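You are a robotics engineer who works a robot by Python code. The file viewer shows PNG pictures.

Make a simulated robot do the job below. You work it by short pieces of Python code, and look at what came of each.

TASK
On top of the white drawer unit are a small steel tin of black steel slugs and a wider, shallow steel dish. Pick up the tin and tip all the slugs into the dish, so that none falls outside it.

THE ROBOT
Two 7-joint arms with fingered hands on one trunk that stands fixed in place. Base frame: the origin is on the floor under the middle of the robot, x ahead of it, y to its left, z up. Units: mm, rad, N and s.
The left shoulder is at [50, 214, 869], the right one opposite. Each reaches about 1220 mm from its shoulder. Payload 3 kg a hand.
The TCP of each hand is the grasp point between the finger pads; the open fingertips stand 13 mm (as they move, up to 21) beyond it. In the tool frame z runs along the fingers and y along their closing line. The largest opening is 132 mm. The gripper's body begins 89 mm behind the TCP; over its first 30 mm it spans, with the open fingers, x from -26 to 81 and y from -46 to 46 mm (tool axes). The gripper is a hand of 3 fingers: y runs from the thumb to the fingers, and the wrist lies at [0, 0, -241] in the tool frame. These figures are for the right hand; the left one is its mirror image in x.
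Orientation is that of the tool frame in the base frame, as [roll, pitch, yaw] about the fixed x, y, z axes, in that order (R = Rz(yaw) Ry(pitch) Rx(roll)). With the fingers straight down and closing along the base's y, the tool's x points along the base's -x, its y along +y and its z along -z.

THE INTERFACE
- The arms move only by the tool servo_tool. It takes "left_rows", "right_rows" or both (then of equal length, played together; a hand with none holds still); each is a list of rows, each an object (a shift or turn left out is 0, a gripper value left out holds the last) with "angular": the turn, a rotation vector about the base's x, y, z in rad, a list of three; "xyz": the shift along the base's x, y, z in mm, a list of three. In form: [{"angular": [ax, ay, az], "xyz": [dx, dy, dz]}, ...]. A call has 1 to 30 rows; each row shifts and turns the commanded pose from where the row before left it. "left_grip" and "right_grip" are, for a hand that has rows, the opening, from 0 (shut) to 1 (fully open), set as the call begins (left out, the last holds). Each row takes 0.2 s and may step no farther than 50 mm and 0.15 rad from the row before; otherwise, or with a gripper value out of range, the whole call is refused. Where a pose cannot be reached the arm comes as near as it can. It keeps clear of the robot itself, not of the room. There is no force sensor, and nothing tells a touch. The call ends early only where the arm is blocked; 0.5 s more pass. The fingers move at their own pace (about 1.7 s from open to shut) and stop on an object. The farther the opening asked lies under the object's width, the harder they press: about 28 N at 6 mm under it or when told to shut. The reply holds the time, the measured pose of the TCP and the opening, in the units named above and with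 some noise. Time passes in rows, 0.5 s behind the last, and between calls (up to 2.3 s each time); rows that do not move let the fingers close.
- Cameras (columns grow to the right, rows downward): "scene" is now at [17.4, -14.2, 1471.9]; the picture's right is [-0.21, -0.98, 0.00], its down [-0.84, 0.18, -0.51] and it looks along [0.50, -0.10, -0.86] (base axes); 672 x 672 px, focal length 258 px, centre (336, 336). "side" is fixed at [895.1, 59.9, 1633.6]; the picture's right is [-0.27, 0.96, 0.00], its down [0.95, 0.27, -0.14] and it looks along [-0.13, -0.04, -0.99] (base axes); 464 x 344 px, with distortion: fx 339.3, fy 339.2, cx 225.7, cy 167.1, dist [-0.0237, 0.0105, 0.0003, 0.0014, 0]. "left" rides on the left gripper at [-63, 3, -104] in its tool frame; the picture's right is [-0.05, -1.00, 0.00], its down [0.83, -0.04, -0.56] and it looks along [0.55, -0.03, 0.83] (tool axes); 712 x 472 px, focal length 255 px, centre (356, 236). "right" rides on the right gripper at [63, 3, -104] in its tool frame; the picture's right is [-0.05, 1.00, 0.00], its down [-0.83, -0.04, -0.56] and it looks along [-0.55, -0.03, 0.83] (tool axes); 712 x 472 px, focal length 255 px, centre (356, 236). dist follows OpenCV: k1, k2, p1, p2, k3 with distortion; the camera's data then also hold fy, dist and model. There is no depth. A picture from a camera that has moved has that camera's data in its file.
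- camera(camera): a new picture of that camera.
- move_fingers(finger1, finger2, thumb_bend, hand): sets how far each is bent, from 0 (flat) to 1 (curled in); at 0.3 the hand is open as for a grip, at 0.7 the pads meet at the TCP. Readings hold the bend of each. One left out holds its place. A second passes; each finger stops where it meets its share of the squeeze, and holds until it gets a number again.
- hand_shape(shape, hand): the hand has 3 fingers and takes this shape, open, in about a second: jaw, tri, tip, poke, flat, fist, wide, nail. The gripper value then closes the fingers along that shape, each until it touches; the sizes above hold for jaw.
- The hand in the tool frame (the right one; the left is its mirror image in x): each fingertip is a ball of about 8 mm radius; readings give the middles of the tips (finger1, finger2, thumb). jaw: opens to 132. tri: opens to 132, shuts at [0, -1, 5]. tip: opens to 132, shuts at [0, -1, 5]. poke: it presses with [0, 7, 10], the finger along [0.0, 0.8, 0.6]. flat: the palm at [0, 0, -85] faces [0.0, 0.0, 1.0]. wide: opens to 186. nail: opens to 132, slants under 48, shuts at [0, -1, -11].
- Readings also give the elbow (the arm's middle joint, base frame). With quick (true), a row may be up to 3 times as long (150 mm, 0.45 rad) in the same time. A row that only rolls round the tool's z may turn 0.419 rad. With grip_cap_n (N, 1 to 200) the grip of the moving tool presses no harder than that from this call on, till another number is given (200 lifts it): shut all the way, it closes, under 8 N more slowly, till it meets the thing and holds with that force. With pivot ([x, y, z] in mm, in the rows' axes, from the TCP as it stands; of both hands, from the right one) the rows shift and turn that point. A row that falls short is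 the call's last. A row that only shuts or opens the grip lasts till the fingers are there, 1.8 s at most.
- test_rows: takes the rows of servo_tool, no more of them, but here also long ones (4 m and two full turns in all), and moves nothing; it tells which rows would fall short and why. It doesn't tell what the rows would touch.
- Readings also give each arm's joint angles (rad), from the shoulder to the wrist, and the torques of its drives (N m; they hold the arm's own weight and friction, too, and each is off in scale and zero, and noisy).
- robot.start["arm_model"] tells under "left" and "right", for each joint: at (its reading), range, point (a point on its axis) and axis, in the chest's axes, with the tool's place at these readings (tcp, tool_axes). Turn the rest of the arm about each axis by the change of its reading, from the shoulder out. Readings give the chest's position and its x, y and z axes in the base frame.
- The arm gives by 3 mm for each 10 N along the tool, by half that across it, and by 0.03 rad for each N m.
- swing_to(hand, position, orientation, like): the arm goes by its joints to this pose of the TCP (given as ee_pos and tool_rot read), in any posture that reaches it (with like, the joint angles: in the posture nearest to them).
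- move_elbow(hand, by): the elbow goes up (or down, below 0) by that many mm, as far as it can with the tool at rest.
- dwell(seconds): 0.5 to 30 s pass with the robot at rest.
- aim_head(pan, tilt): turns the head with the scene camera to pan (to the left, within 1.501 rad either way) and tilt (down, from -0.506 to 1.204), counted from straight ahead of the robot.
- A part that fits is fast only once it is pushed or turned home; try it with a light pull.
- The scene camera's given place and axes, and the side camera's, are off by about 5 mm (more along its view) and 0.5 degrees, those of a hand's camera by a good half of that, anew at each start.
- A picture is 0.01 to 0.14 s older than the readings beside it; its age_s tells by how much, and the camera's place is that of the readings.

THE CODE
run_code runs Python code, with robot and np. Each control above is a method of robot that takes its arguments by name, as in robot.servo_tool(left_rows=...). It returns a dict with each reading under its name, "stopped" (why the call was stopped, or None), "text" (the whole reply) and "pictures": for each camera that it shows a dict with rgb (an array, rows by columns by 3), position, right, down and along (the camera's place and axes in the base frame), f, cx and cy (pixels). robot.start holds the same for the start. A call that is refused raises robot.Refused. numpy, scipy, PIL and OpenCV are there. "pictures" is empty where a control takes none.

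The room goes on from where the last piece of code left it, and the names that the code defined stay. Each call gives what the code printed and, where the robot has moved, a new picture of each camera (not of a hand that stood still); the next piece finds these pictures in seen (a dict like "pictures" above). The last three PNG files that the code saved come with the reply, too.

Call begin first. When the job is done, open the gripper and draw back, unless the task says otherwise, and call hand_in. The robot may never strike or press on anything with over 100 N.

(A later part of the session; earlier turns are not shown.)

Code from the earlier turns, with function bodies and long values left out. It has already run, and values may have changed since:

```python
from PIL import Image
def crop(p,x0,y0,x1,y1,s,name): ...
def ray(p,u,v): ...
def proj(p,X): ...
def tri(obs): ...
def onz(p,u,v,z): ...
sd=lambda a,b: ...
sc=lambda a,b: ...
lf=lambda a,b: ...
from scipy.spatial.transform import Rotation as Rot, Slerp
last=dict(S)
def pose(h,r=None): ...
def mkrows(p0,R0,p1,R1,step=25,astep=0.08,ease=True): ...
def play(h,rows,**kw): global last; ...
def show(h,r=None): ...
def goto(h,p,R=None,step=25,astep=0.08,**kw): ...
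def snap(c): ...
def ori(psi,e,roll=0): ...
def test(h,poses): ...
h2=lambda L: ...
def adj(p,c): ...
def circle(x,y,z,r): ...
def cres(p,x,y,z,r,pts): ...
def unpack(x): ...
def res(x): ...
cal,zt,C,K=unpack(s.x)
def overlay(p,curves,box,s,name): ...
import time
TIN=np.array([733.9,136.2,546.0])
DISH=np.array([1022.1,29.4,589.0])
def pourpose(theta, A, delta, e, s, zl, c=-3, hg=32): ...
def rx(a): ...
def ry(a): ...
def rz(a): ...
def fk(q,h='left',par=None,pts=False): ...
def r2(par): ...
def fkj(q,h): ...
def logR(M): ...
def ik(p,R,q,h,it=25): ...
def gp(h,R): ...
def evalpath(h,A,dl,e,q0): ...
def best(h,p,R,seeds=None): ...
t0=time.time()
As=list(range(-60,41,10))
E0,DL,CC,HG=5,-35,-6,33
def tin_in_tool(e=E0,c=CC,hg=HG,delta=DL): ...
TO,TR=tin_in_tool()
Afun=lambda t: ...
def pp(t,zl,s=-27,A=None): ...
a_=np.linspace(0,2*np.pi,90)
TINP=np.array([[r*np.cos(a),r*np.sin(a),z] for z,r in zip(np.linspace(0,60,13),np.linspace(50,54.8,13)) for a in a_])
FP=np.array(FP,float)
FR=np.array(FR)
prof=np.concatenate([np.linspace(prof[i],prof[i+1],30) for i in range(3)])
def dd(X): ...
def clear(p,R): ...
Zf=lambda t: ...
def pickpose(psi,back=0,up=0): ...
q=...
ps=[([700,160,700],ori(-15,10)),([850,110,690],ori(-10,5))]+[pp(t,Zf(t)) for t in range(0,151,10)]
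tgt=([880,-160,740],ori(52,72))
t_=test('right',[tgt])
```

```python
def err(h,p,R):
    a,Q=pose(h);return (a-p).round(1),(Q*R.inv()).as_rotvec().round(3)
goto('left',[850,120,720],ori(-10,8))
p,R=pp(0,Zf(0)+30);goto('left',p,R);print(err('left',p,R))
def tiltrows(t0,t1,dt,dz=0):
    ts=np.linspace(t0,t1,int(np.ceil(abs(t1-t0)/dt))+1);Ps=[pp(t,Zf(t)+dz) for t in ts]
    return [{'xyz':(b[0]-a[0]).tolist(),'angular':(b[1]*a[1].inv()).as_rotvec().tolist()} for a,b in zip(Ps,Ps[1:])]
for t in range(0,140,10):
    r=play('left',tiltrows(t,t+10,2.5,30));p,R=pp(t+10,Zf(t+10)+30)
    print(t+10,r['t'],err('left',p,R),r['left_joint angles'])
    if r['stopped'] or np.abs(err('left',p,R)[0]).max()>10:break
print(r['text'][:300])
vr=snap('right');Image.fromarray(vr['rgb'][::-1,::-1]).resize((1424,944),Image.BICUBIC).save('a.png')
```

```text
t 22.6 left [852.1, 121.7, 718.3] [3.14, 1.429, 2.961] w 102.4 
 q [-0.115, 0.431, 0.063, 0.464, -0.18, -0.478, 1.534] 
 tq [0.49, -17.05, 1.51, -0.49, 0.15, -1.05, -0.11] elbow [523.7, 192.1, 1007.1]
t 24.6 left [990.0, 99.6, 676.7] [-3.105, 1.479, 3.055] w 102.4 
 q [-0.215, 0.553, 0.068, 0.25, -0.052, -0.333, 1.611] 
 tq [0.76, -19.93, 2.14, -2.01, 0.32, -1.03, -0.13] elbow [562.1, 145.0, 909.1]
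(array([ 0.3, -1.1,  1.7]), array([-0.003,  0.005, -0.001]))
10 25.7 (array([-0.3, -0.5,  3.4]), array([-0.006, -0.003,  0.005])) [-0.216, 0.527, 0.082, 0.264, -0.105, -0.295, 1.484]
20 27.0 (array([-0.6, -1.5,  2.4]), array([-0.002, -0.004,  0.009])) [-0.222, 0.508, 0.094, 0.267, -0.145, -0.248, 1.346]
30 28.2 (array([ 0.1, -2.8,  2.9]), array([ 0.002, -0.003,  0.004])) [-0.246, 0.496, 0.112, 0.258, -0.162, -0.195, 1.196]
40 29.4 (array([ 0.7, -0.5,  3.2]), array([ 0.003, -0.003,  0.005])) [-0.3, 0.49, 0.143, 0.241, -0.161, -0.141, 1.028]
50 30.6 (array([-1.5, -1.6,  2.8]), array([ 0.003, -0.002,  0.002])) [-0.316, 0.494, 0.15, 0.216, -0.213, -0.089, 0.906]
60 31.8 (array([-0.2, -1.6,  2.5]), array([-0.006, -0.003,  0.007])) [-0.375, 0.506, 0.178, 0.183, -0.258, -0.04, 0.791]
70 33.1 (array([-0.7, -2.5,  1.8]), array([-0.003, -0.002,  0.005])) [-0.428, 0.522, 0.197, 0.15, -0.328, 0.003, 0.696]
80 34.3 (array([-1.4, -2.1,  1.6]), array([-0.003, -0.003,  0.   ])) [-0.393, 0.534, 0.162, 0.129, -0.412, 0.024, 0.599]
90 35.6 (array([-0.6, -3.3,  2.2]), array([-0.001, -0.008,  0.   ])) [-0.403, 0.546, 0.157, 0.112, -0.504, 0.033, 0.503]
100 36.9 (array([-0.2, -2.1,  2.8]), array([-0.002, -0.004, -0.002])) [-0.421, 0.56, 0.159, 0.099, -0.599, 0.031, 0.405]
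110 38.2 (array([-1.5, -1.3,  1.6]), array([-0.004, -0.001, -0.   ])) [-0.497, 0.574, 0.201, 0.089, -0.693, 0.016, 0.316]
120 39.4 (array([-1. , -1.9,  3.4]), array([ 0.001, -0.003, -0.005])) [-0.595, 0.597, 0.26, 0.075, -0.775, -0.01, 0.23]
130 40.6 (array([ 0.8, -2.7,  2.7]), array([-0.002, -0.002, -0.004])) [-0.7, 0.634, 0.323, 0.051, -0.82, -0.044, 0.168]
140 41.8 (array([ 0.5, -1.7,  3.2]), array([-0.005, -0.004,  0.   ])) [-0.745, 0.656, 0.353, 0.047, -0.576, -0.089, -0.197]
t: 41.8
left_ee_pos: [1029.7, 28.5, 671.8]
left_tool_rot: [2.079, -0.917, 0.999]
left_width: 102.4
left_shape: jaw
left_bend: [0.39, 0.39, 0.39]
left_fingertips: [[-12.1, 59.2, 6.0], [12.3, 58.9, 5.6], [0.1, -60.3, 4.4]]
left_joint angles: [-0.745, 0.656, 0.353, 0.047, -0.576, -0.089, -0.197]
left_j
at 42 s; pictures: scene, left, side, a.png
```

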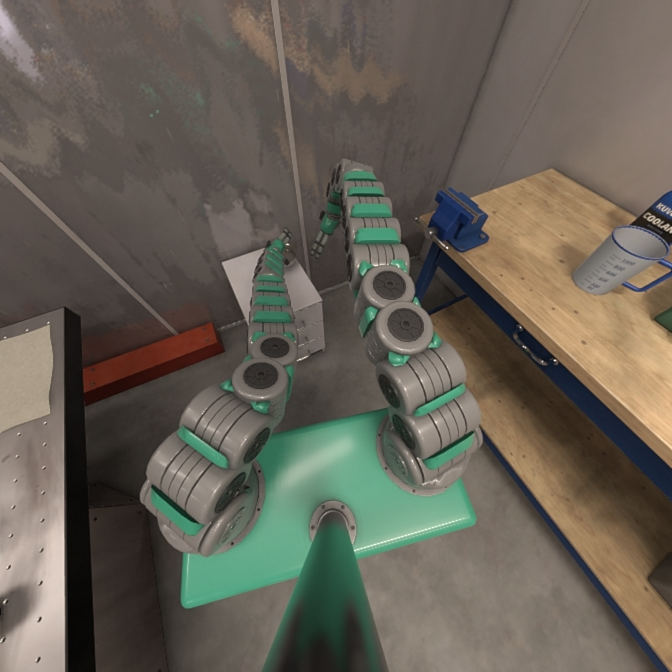

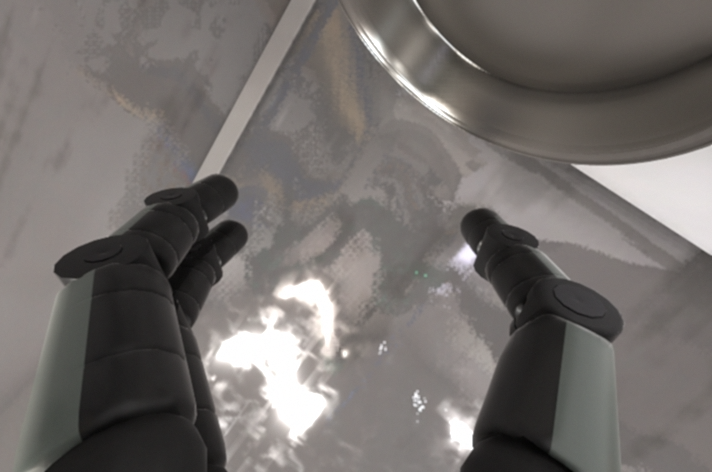

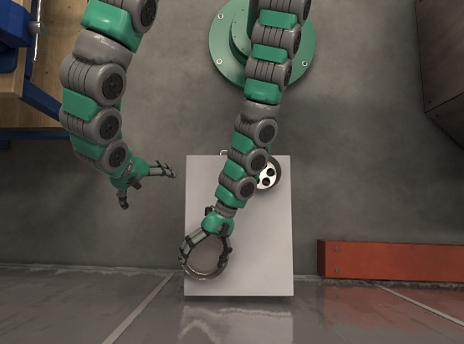

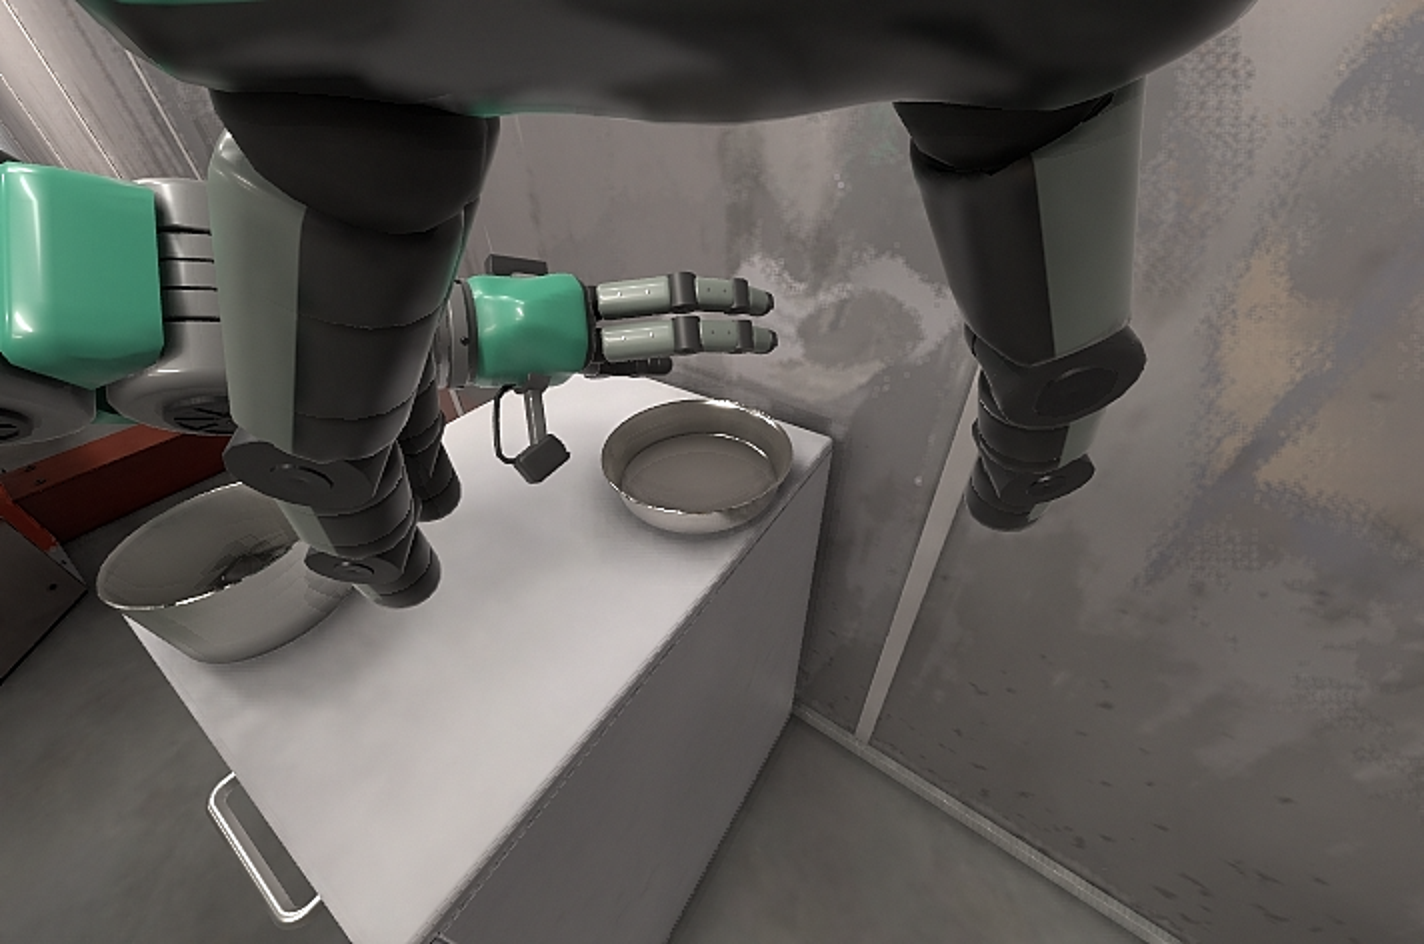

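```python
vl=snap('left')
overlay(adj(vl,cal),[circle(*K['dishrim']),circle(*K['dishrim'][:2],559,63)],(300,0,712,260),3,'a.png')
pL,RL=pose('left');tips=pL+RL.apply(np.array(last['left_fingertips']))
overlay(vr,[circle(*K['dishrim']),circle(*K['tinrim']),tips,np.array([[*c,zt] for c in C.values()])],(280,130,700,360),3,'b.png')
Afun=lambda t:np.interp(t,[0,40,70,90,105,120,135,150],[26,15,0,-13,-22,-31,-39,-46])
p,R=pp(140,Zf(140)+30);goto('left',p,R)
for t in range(140,0,-20):
    r=play('left',tiltrows(t,t-20,4,30));p,R=pp(t-20,Zf(t-20)+30)
    print(t-20,r['t'],err('left',p,R),r['left_joint angles'])
    if r['stopped'] or np.abs(err('left',p,R)[0]).max()>10:break
print([(t,np.round(clear(*pp(t,Zf(t))),1).tolist()) for t in range(60,151,10)])
```

```text
t 42.6 left [1029.7, 29.2, 667.3] [2.093, -0.922, 0.96] w 102.4 
 q [-0.707, 0.646, 0.335, 0.059, -0.593, -0.101, -0.232] 
 tq [1.8, -18.13, 6.86, -3.71, 0.5, -0.75, -0.06] elbow [542.8, 72.6, 872.7]
120 44.1 (array([-0.1, -0.6,  0.7]), array([ 0.004, -0.005, -0.003])) [-0.452, 0.576, 0.183, 0.106, -0.466, -0.04, -0.159]
100 45.5 (array([-2.2, -0.4, -0.6]), array([ 0.   , -0.002, -0.001])) [-0.229, 0.552, 0.049, 0.113, -0.291, 0.014, 0.038]
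80 47.0 (array([0.3, 0.5, 0.4]), array([ 0.003,  0.   , -0.003])) [-0.087, 0.531, -0.024, 0.133, -0.068, 0.021, 0.22]
60 48.5 (array([-0.9,  0.7, -0.7]), array([ 0.004, -0.001, -0.005])) [0.126, 0.515, -0.155, 0.171, 0.138, -0.03, 0.449]
40 50.0 (array([-0.8, -0.3, -0.2]), array([ 0.005, -0.003, -0.003])) [0.36, 0.52, -0.316, 0.188, 0.281, -0.101, 0.719]
20 51.4 (array([-1.6, -0.6, -0.9]), array([-0.003,  0.   ,  0.001])) [0.611, 0.592, -0.452, 0.143, 0.284, -0.15, 0.887]
0 52.8 (array([-1.3,  0.1,  0.2]), array([0.002, 0.   , 0.001])) [0.407, 0.6, -0.333, 0.187, 0.133, -0.286, 1.347]
[(60, [18.1, 25.0]), (70, [18.9, 19.0]), (80, [18.2, 13.7]), (90, [17.7, 9.8]), (100, [18.7, 8.1]), (110, [21.7, 8.0]), (120, [25.0, 8.4]), (130, [27.0, 10.4]), (140, [27.0, 13.7]), (150, [25.0, 15.1])]
at 53 s; pictures: scene, left, side, a.png, b.png
```

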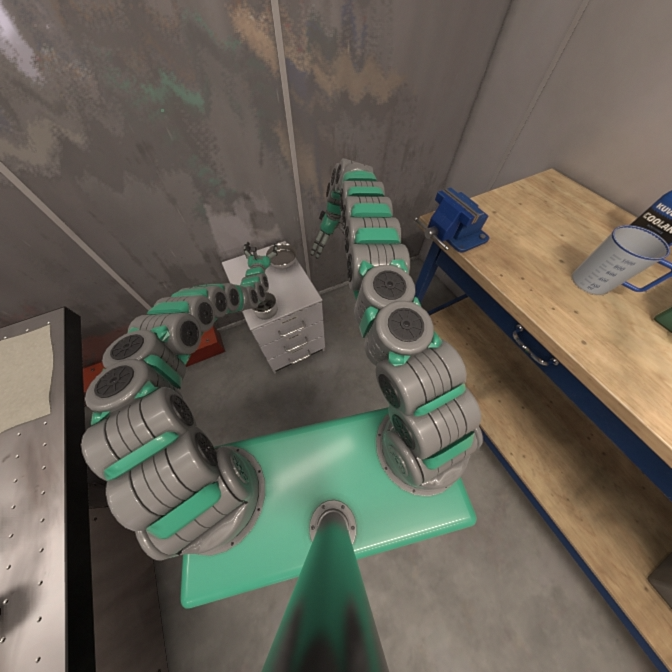

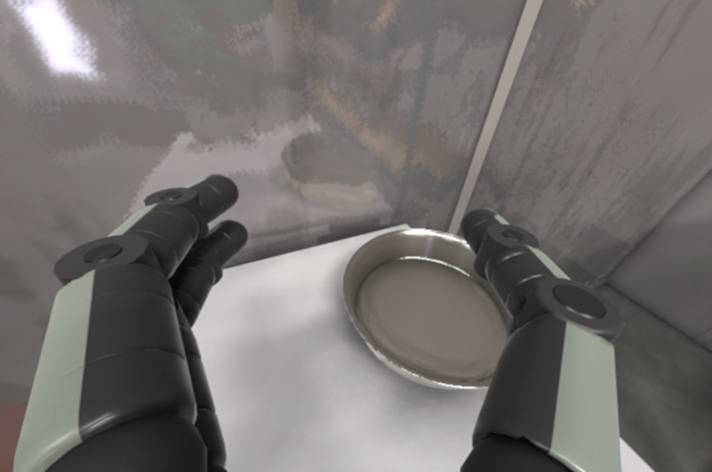

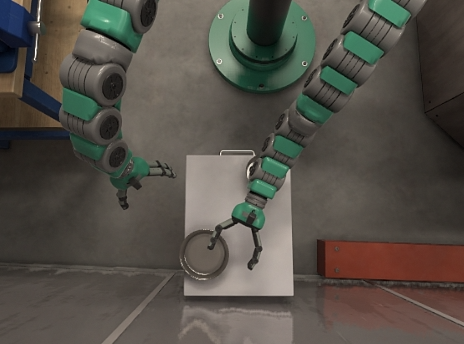

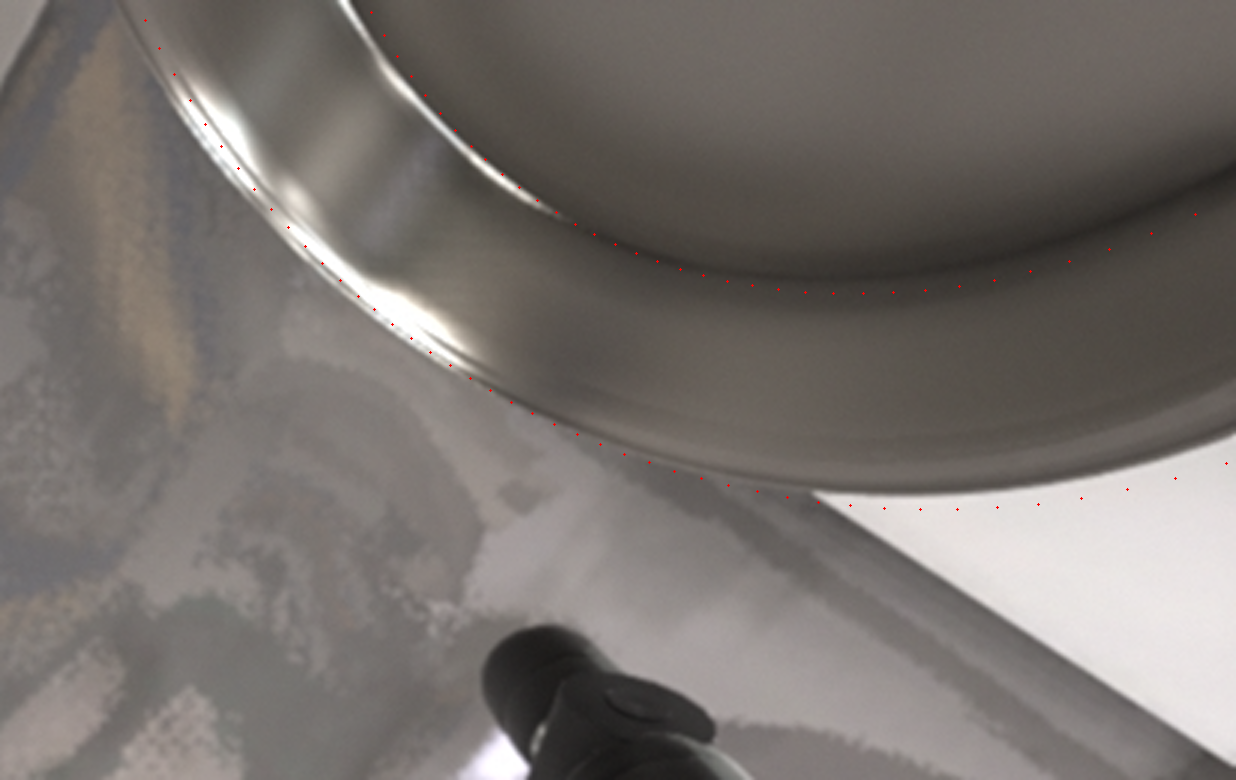

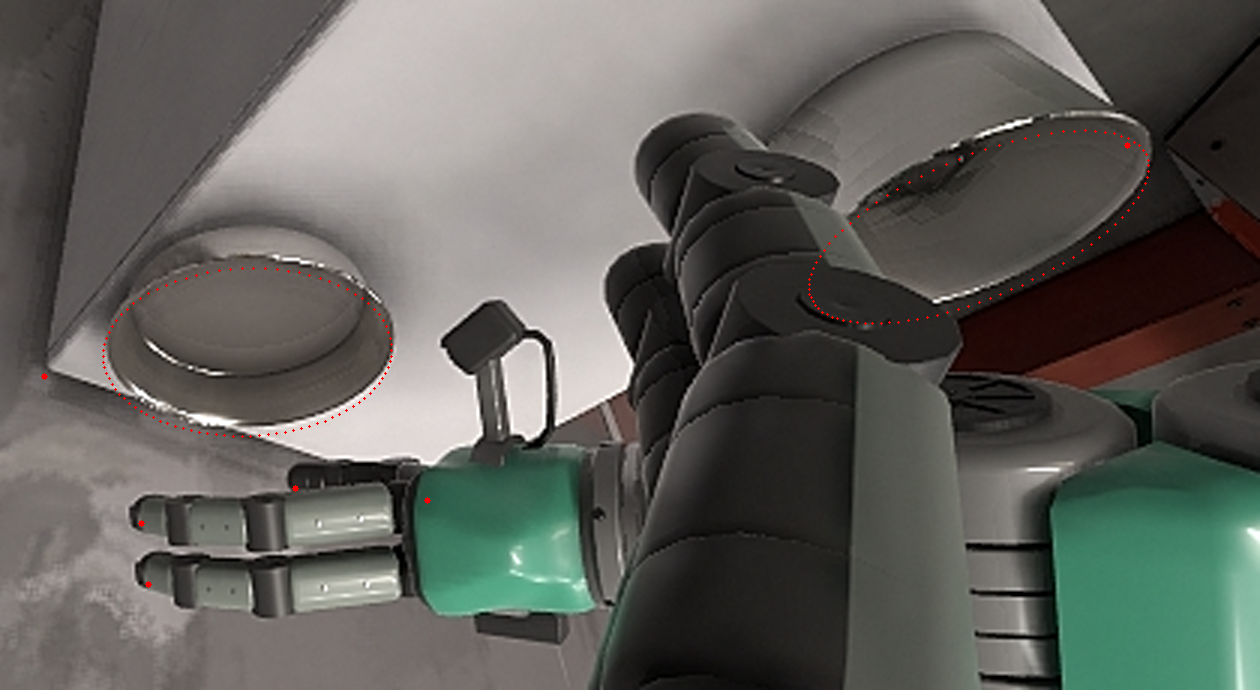

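```python
PSI=-20
goto('left',[860,120,720],ori(-12,8),left_grip=1.0)
goto('left',[675,160,700],ori(PSI,10))
print(test('left',[pickpose(PSI,75,20),pickpose(PSI,0,0),pickpose(PSI,0,100)]))
p,R=pickpose(PSI,75,20);goto('left',p,R,step=15);print(err('left',p,R))
v=snap('left');overlay(adj(v,cal),[circle(*K['tinrim']),circle(*K['tinbase'])],(100,60,620,400),3,'a.png')
```

```text
t 54.9 left [859.4, 118.7, 718.9] [3.115, 1.431, 2.909] w 132.0 
 q [0.414, 0.435, -0.513, 0.403, 0.36, -0.419, 1.749] 
 tq [0.74, -14.71, 5.54, -0.57, 0.63, -0.89, -0.15] elbow [490.3, 153.3, 987.2]
t 57.4 left [675.5, 160.8, 700.5] [-3.139, 1.397, 2.792] w 132.0 
 q [0.161, 0.421, -0.459, 0.621, 0.353, -0.665, 2.044] 
 tq [1.06, -13.5, 3.13, 1.13, 1.32, -0.59, -0.11] elbow [431.6, 128.1, 965.3]
every row is in reach
left fingertips at the last pose, as now bent (base frame): [[773.0, 202.0, 690.0], [771.0, 202.0, 666.0], [720.0, 62.0, 679.0]]
t 59.7 left [670.1, 160.6, 599.3] [-3.104, 1.485, 2.83] w 132.0 
 q [0.595, 0.536, -0.508, 0.508, 0.082, -0.654, 1.583] 
 tq [1.44, -10.41, 1.67, 1.38, 0.18, -1.02, -0.12] elbow [439.0, 243.4, 870.8]
(array([1. , 0.8, 0.3]), array([-0.004, -0.   ,  0.   ]))
at 60 s; pictures: scene, left, side, a.png
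```

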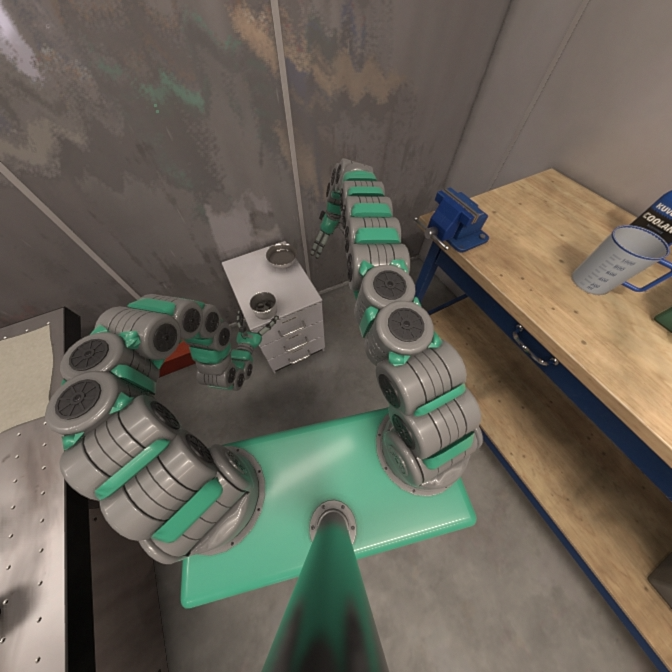

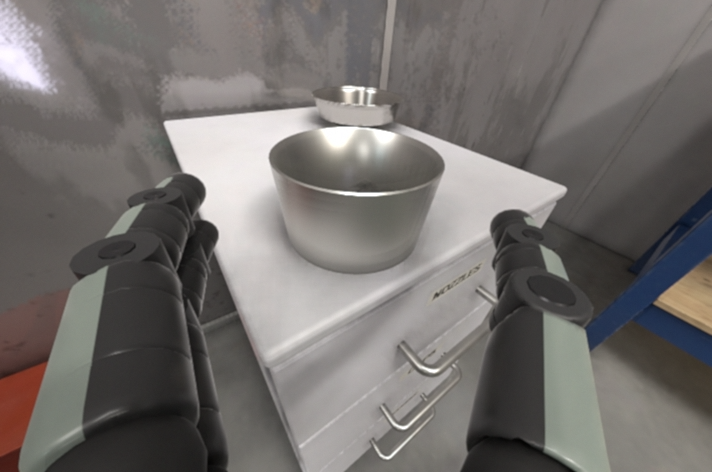

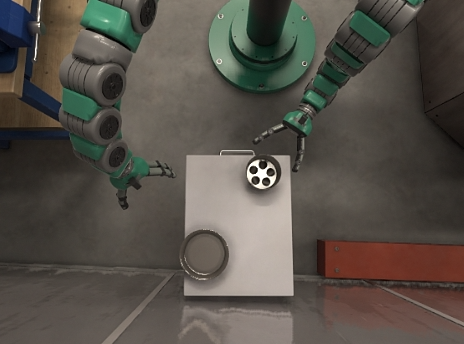

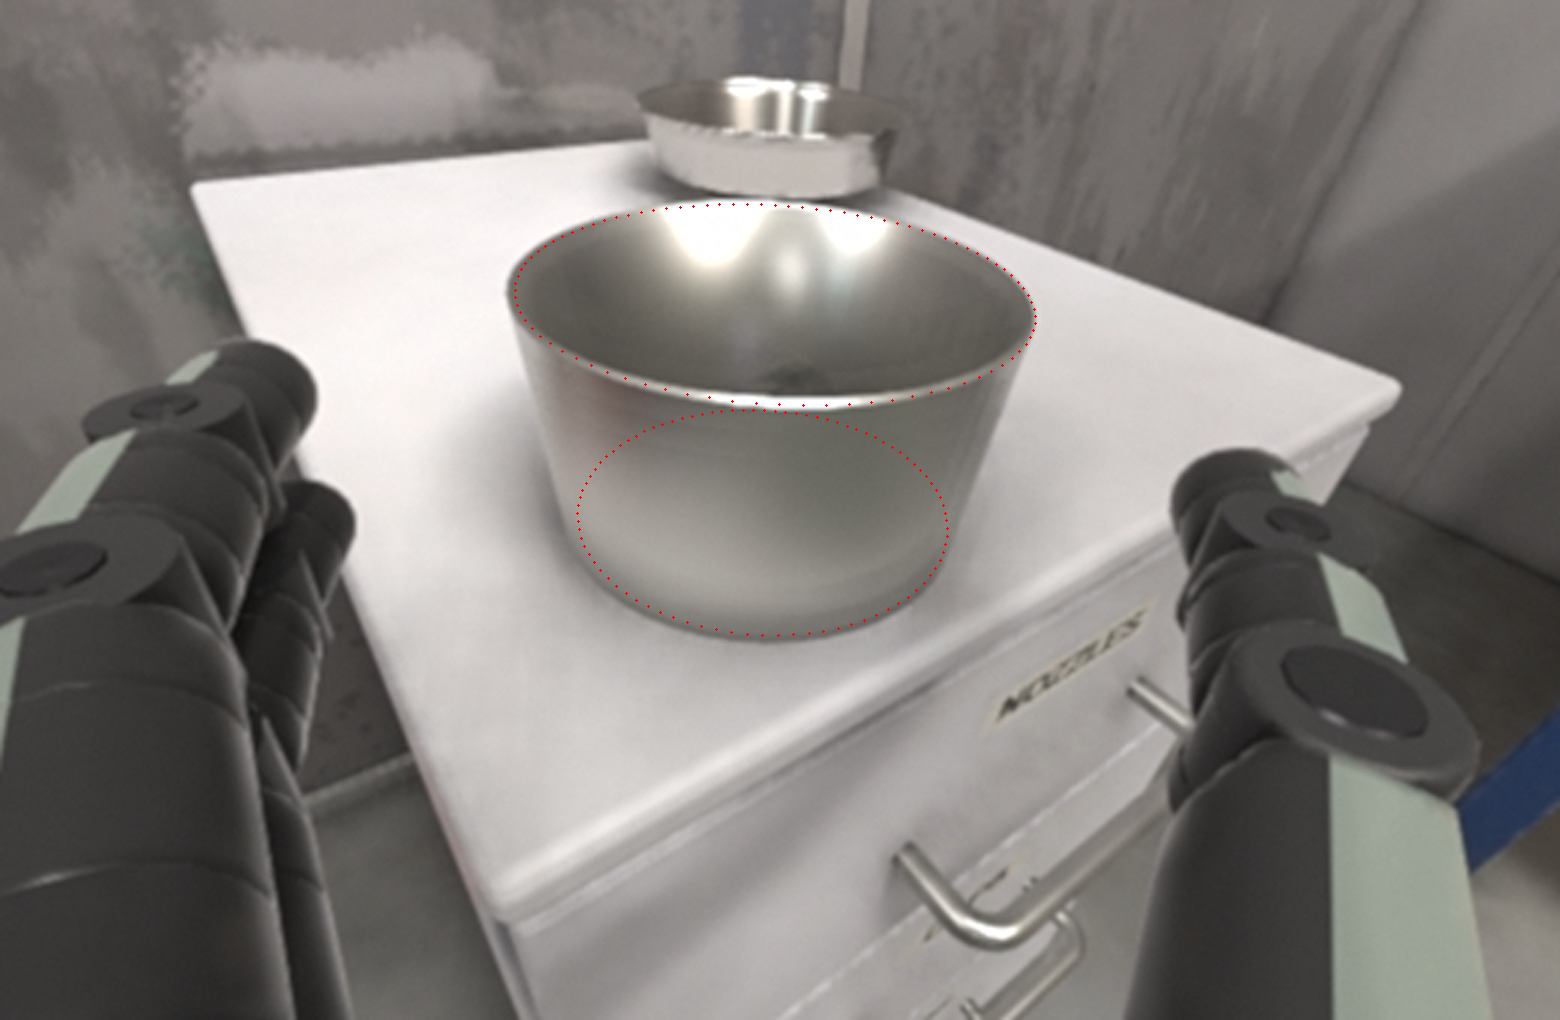

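```python
TIN=np.array([734.0,136.8,546.0])
p,R=pickpose(PSI,30,6);goto('left',p,R,step=10)
p,R=pickpose(PSI,0,0);goto('left',p,R,step=6);print(err('left',p,R))
v=snap('left');overlay(adj(v,cal),[circle(*K['tinrim']),circle(*K['tinbase'])],(100,60,620,440),3,'a.png')
vr=snap('right');Image.fromarray(vr['rgb'][100:330,480:712][::-1,::-1]).resize((928,920),Image.BICUBIC).save('b.png')
vs=snap('side');crop(vs,220,100,340,220,8,'c.png')
```

```text
t 61.3 left [711.2, 144.7, 585.5] [-3.106, 1.484, 2.828] w 132.0 
 q [0.663, 0.557, -0.489, 0.45, -0.03, -0.588, 1.482] 
 tq [0.53, -10.61, 0.28, 0.23, 0.13, -0.94, -0.09] elbow [450.7, 262.7, 860.3]
t 63.2 left [739.9, 134.2, 577.9] [3.089, 1.484, 2.739] w 132.0 
 q [0.667, 0.572, -0.463, 0.414, -0.084, -0.55, 1.435] 
 tq [0.92, -12.01, 0.1, -0.54, 0.01, -0.89, -0.1] elbow [465.3, 270.0, 851.0]
(array([ 0.3, -0.5, -1.1]), array([ 0.004, -0.002, -0.001]))
at 63 s; pictures: scene, left, side, a.png, b.png, c.png
```

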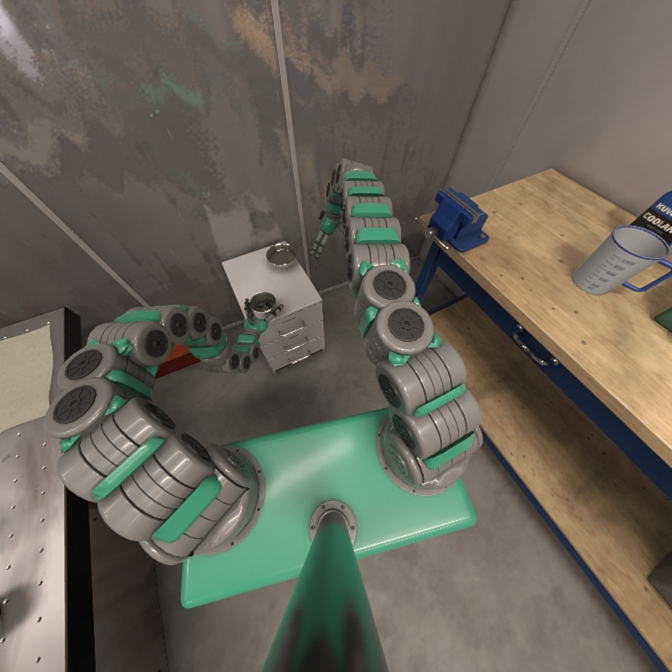

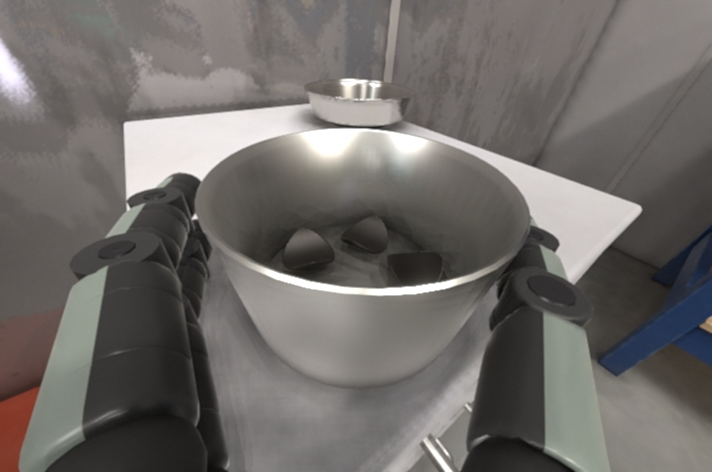

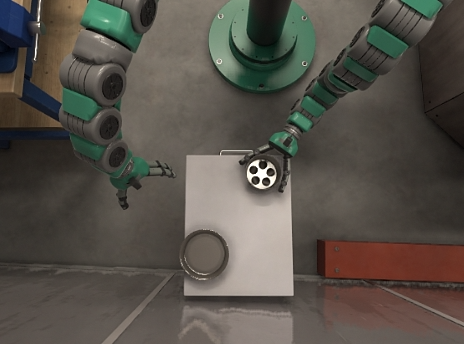

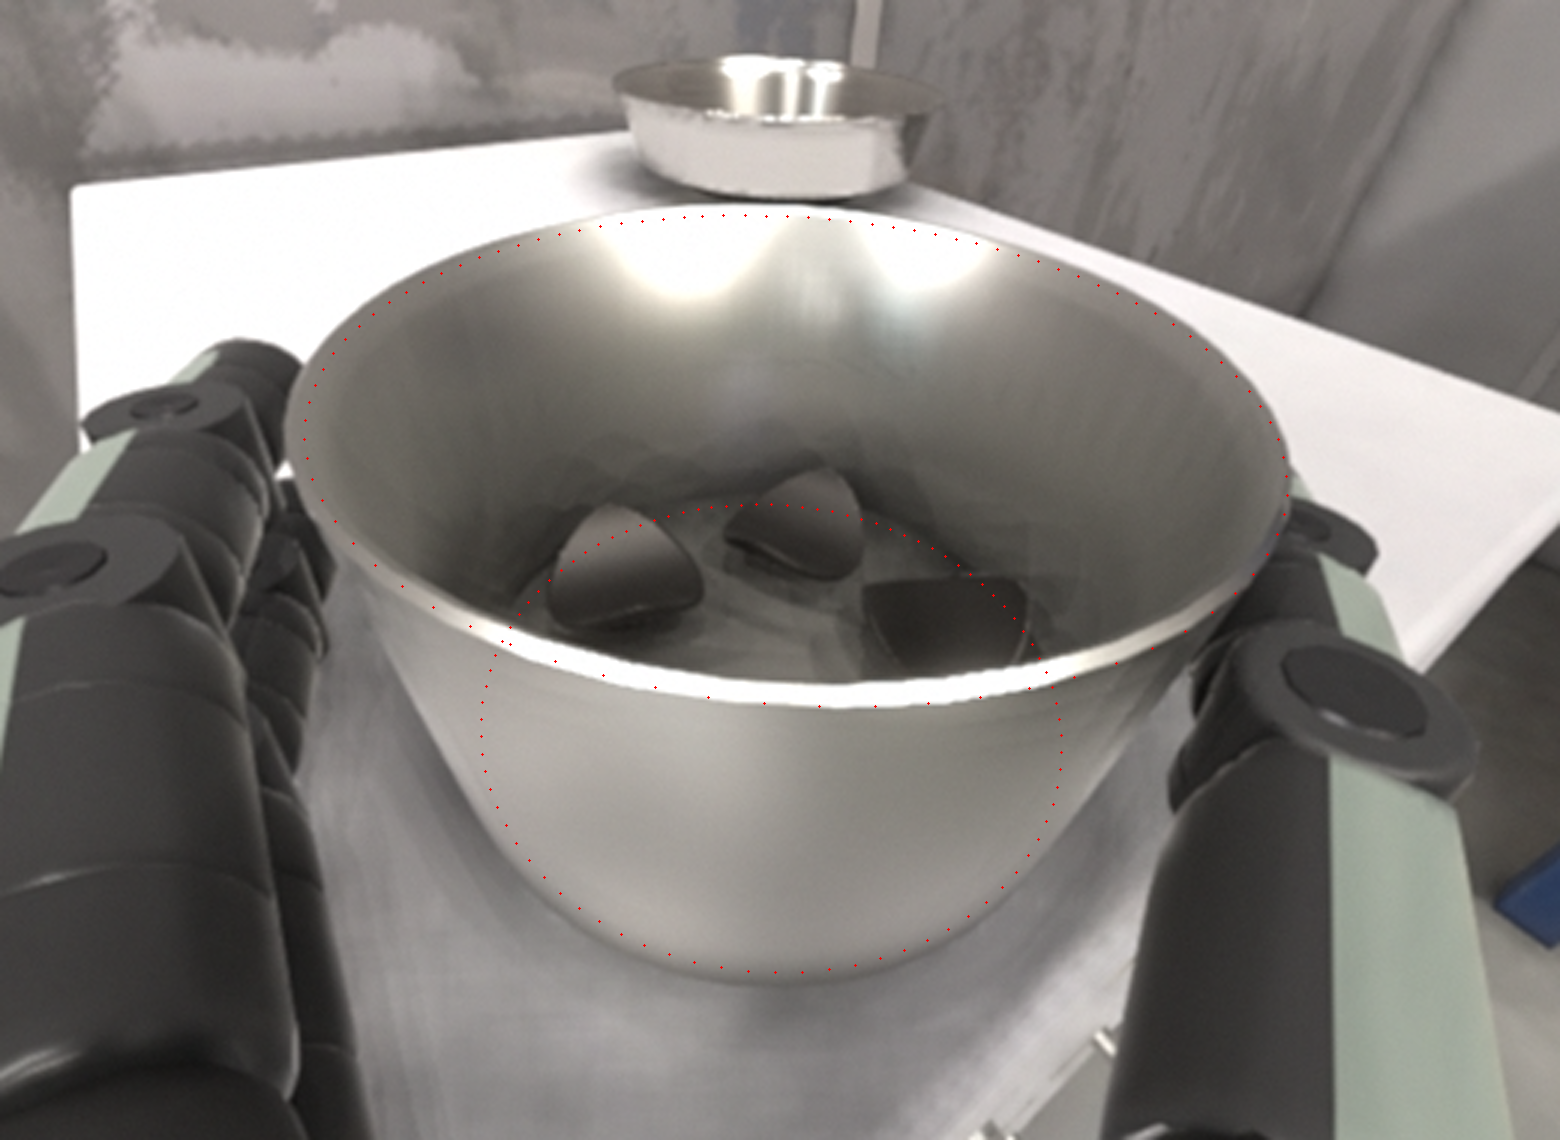

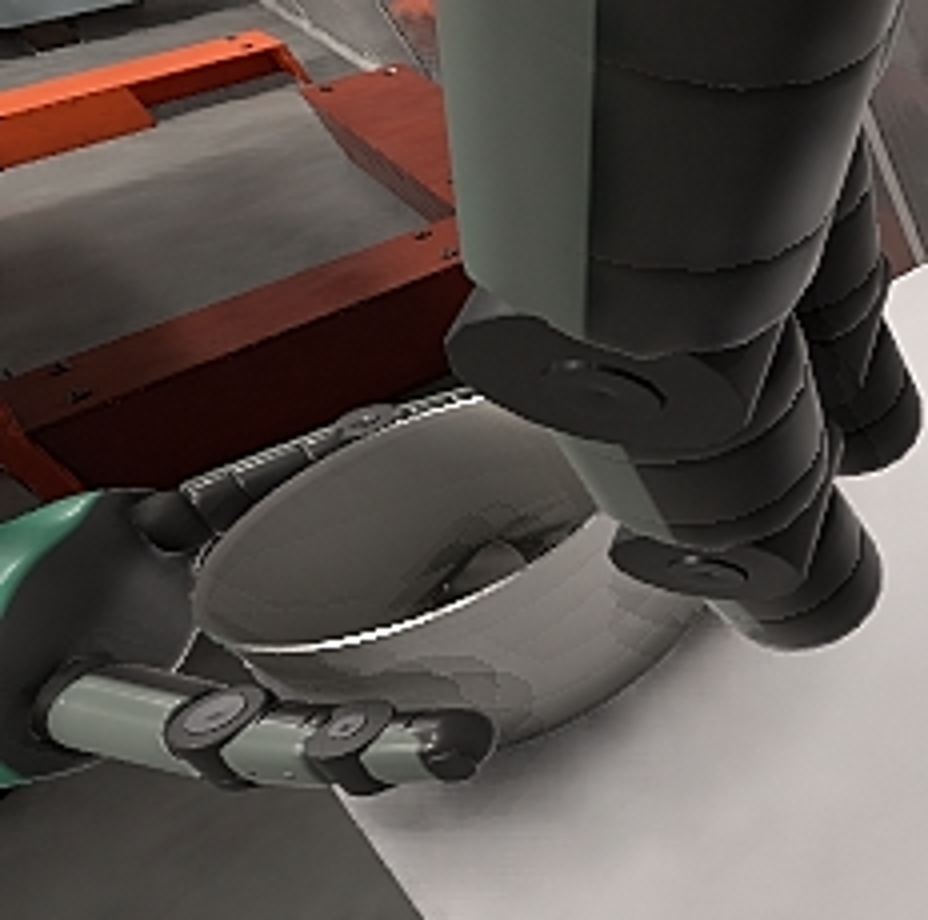

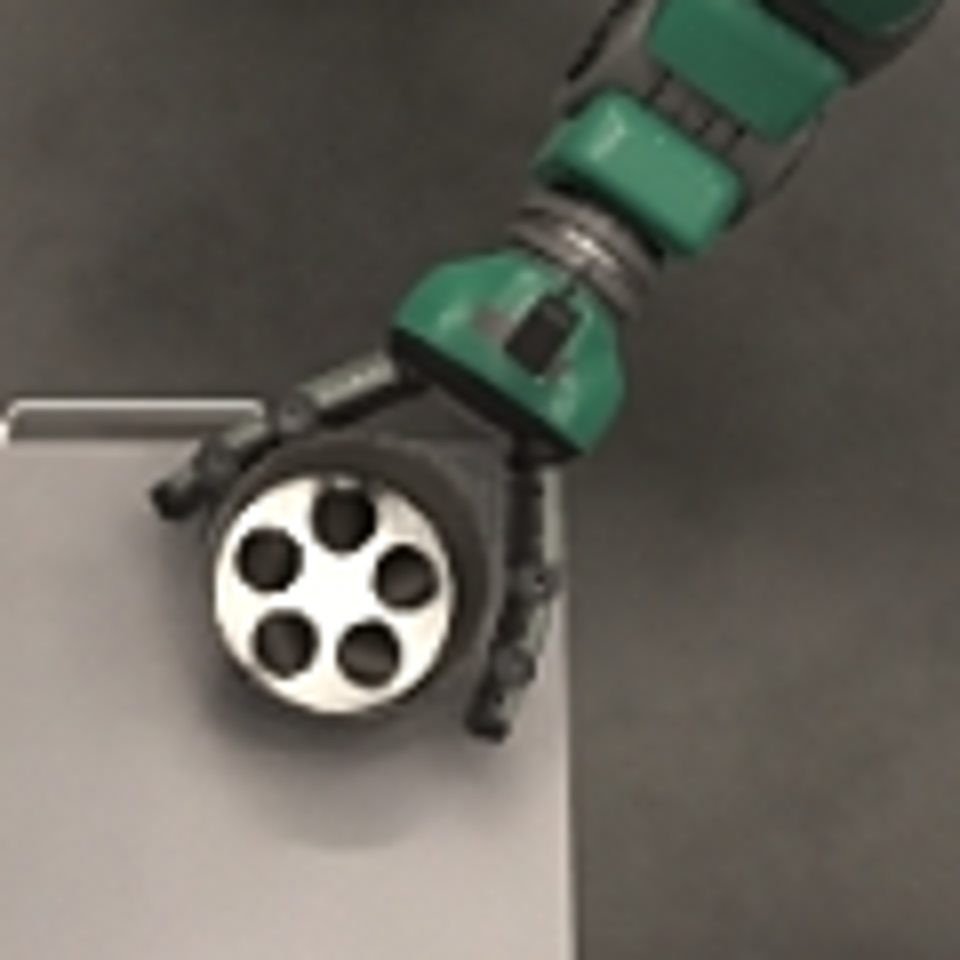

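```python
v_before=v
r=play('left',[{}]*6,left_grip=0.6);show('left');print(r['left_fingertips'],r['left_bend'])
v=snap('left');overlay(adj(v,cal),[circle(*K['tinrim']),circle(*K['tinbase'])],(100,60,620,440),3,'a.png')
vs=snap('side');crop(vs,220,100,340,220,8,'c.png')
```

```text
t 65.4 left [739.8, 134.4, 577.7] [3.088, 1.482, 2.739] w 94.2 
 q [0.667, 0.572, -0.463, 0.414, -0.084, -0.55, 1.433] 
 tq [1.09, -12.35, -0.23, -1.06, -0.12, -1.75, -0.07] elbow [465.3, 270.0, 851.0]
[[-11.8, 54.9, 5.0], [11.8, 53.8, 4.7], [0.0, -58.1, 4.6]] [0.41, 0.42, 0.41]
at 65 s; pictures: scene, left, side, a.png, c.png
```

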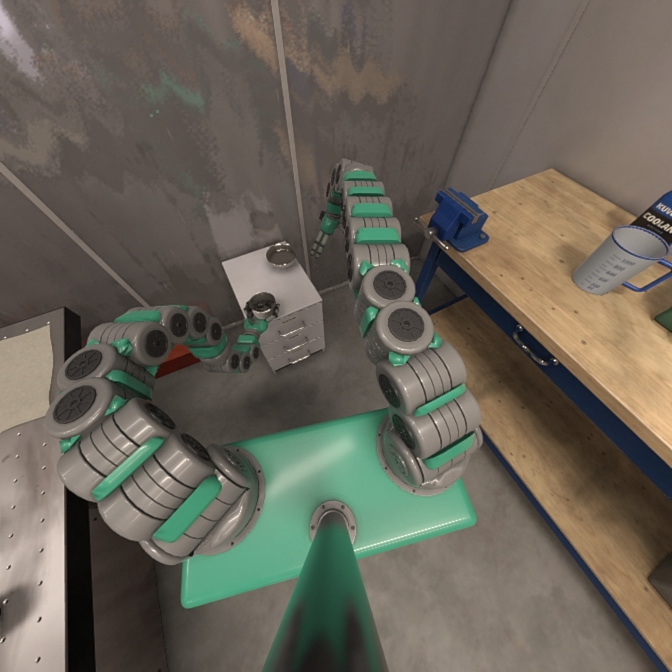

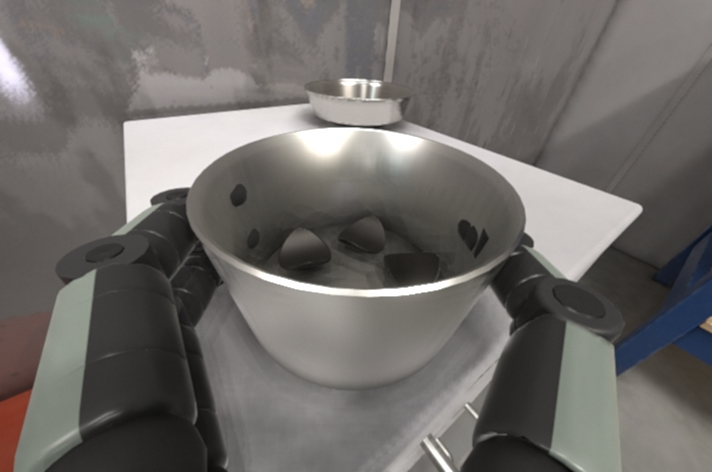

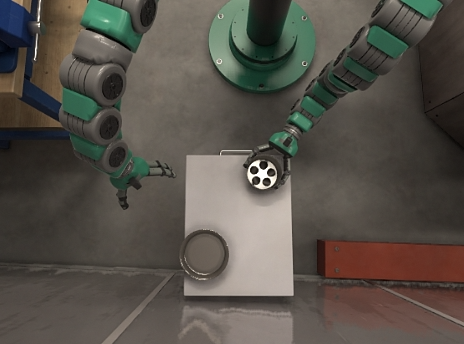

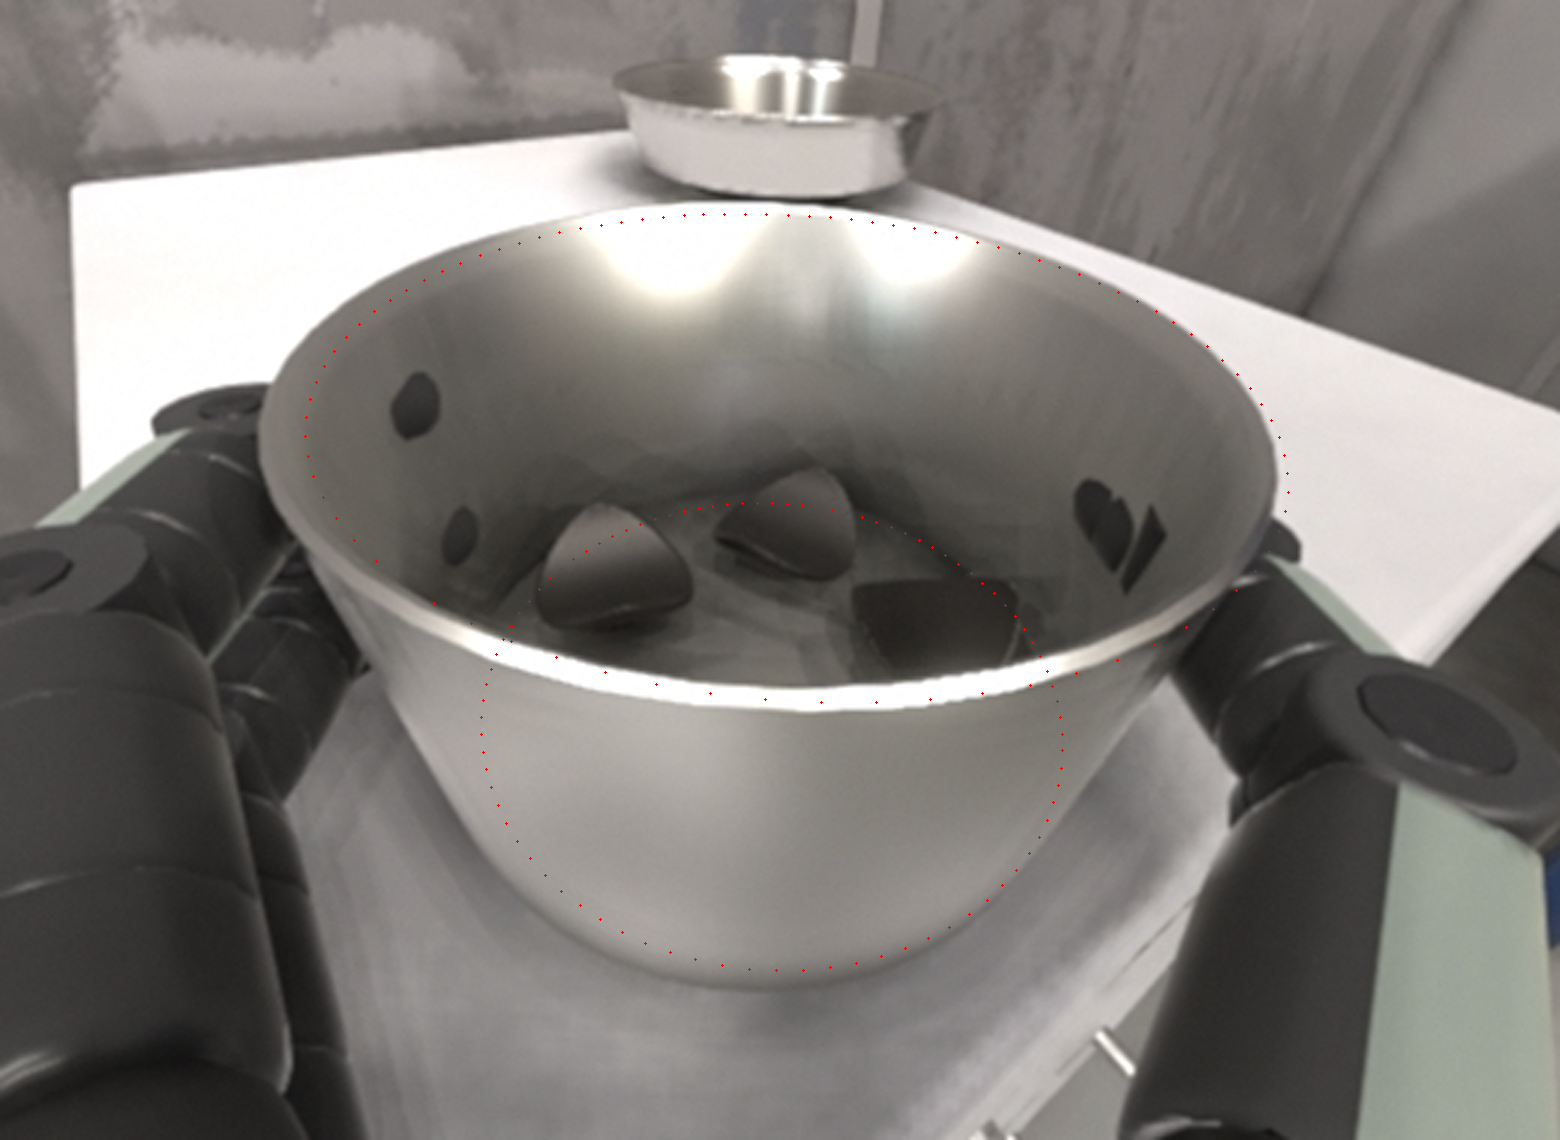

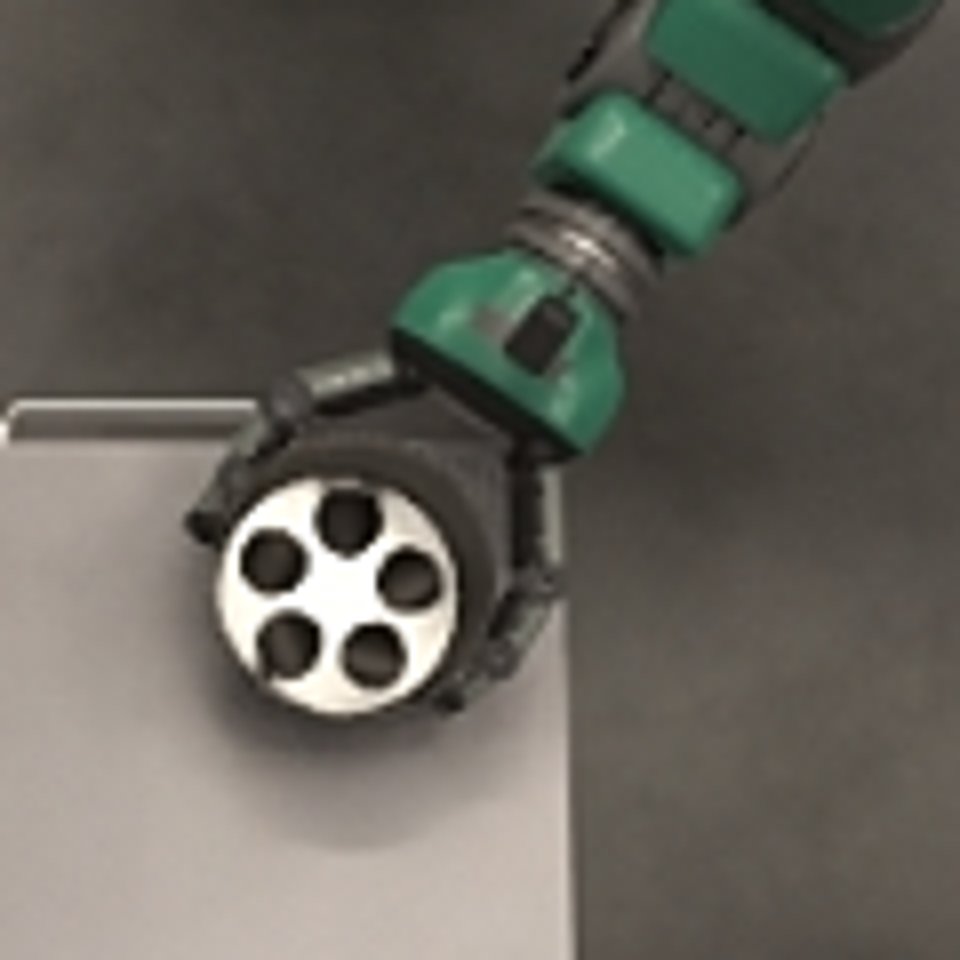

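```python
pG,RG=pose('left')
r=play('left',[{}]*4,left_grip=0.6,grip_cap_n=18);show('left');print(r['left_fingertips'],r['left_bend'])
v1=snap('left');crop(v1,150,100,570,410,3,'a.png')
r=play('left',[{'xyz':[0,0,z]} for z in(2,4,6,8,8,6,4,2)]);show('left');print(r['left_fingertips'],r['left_bend'])
robot.dwell(seconds=2)
v2=snap('left');crop(v2,150,100,570,410,3,'b.png')
```

```text
t 66.6 left [739.8, 134.4, 577.7] [3.088, 1.485, 2.74] w 94.0 
 q [0.667, 0.572, -0.463, 0.414, -0.084, -0.55, 1.433] 
 tq [1.26, -12.86, -0.05, -0.72, -0.06, -1.82, -0.12] elbow [465.3, 270.0, 851.0]
[[-11.8, 54.9, 5.0], [11.8, 53.7, 4.8], [0.0, -58.1, 4.6]] [0.41, 0.42, 0.41]
t 68.5 left [739.4, 136.1, 617.8] [3.088, 1.485, 2.74] w 93.0 
 q [0.567, 0.518, -0.508, 0.456, 0.099, -0.576, 1.602] 
 tq [0.93, -13.12, 2.15, -0.82, 0.31, -1.83, -0.11] elbow [462.5, 225.0, 893.5]
[[-11.8, 54.9, 5.0], [11.6, 53.5, 5.2], [0.2, -56.4, 4.9]] [0.42, 0.43, 0.41]
at 71 s; pictures: scene, left, side, a.png, b.png
```

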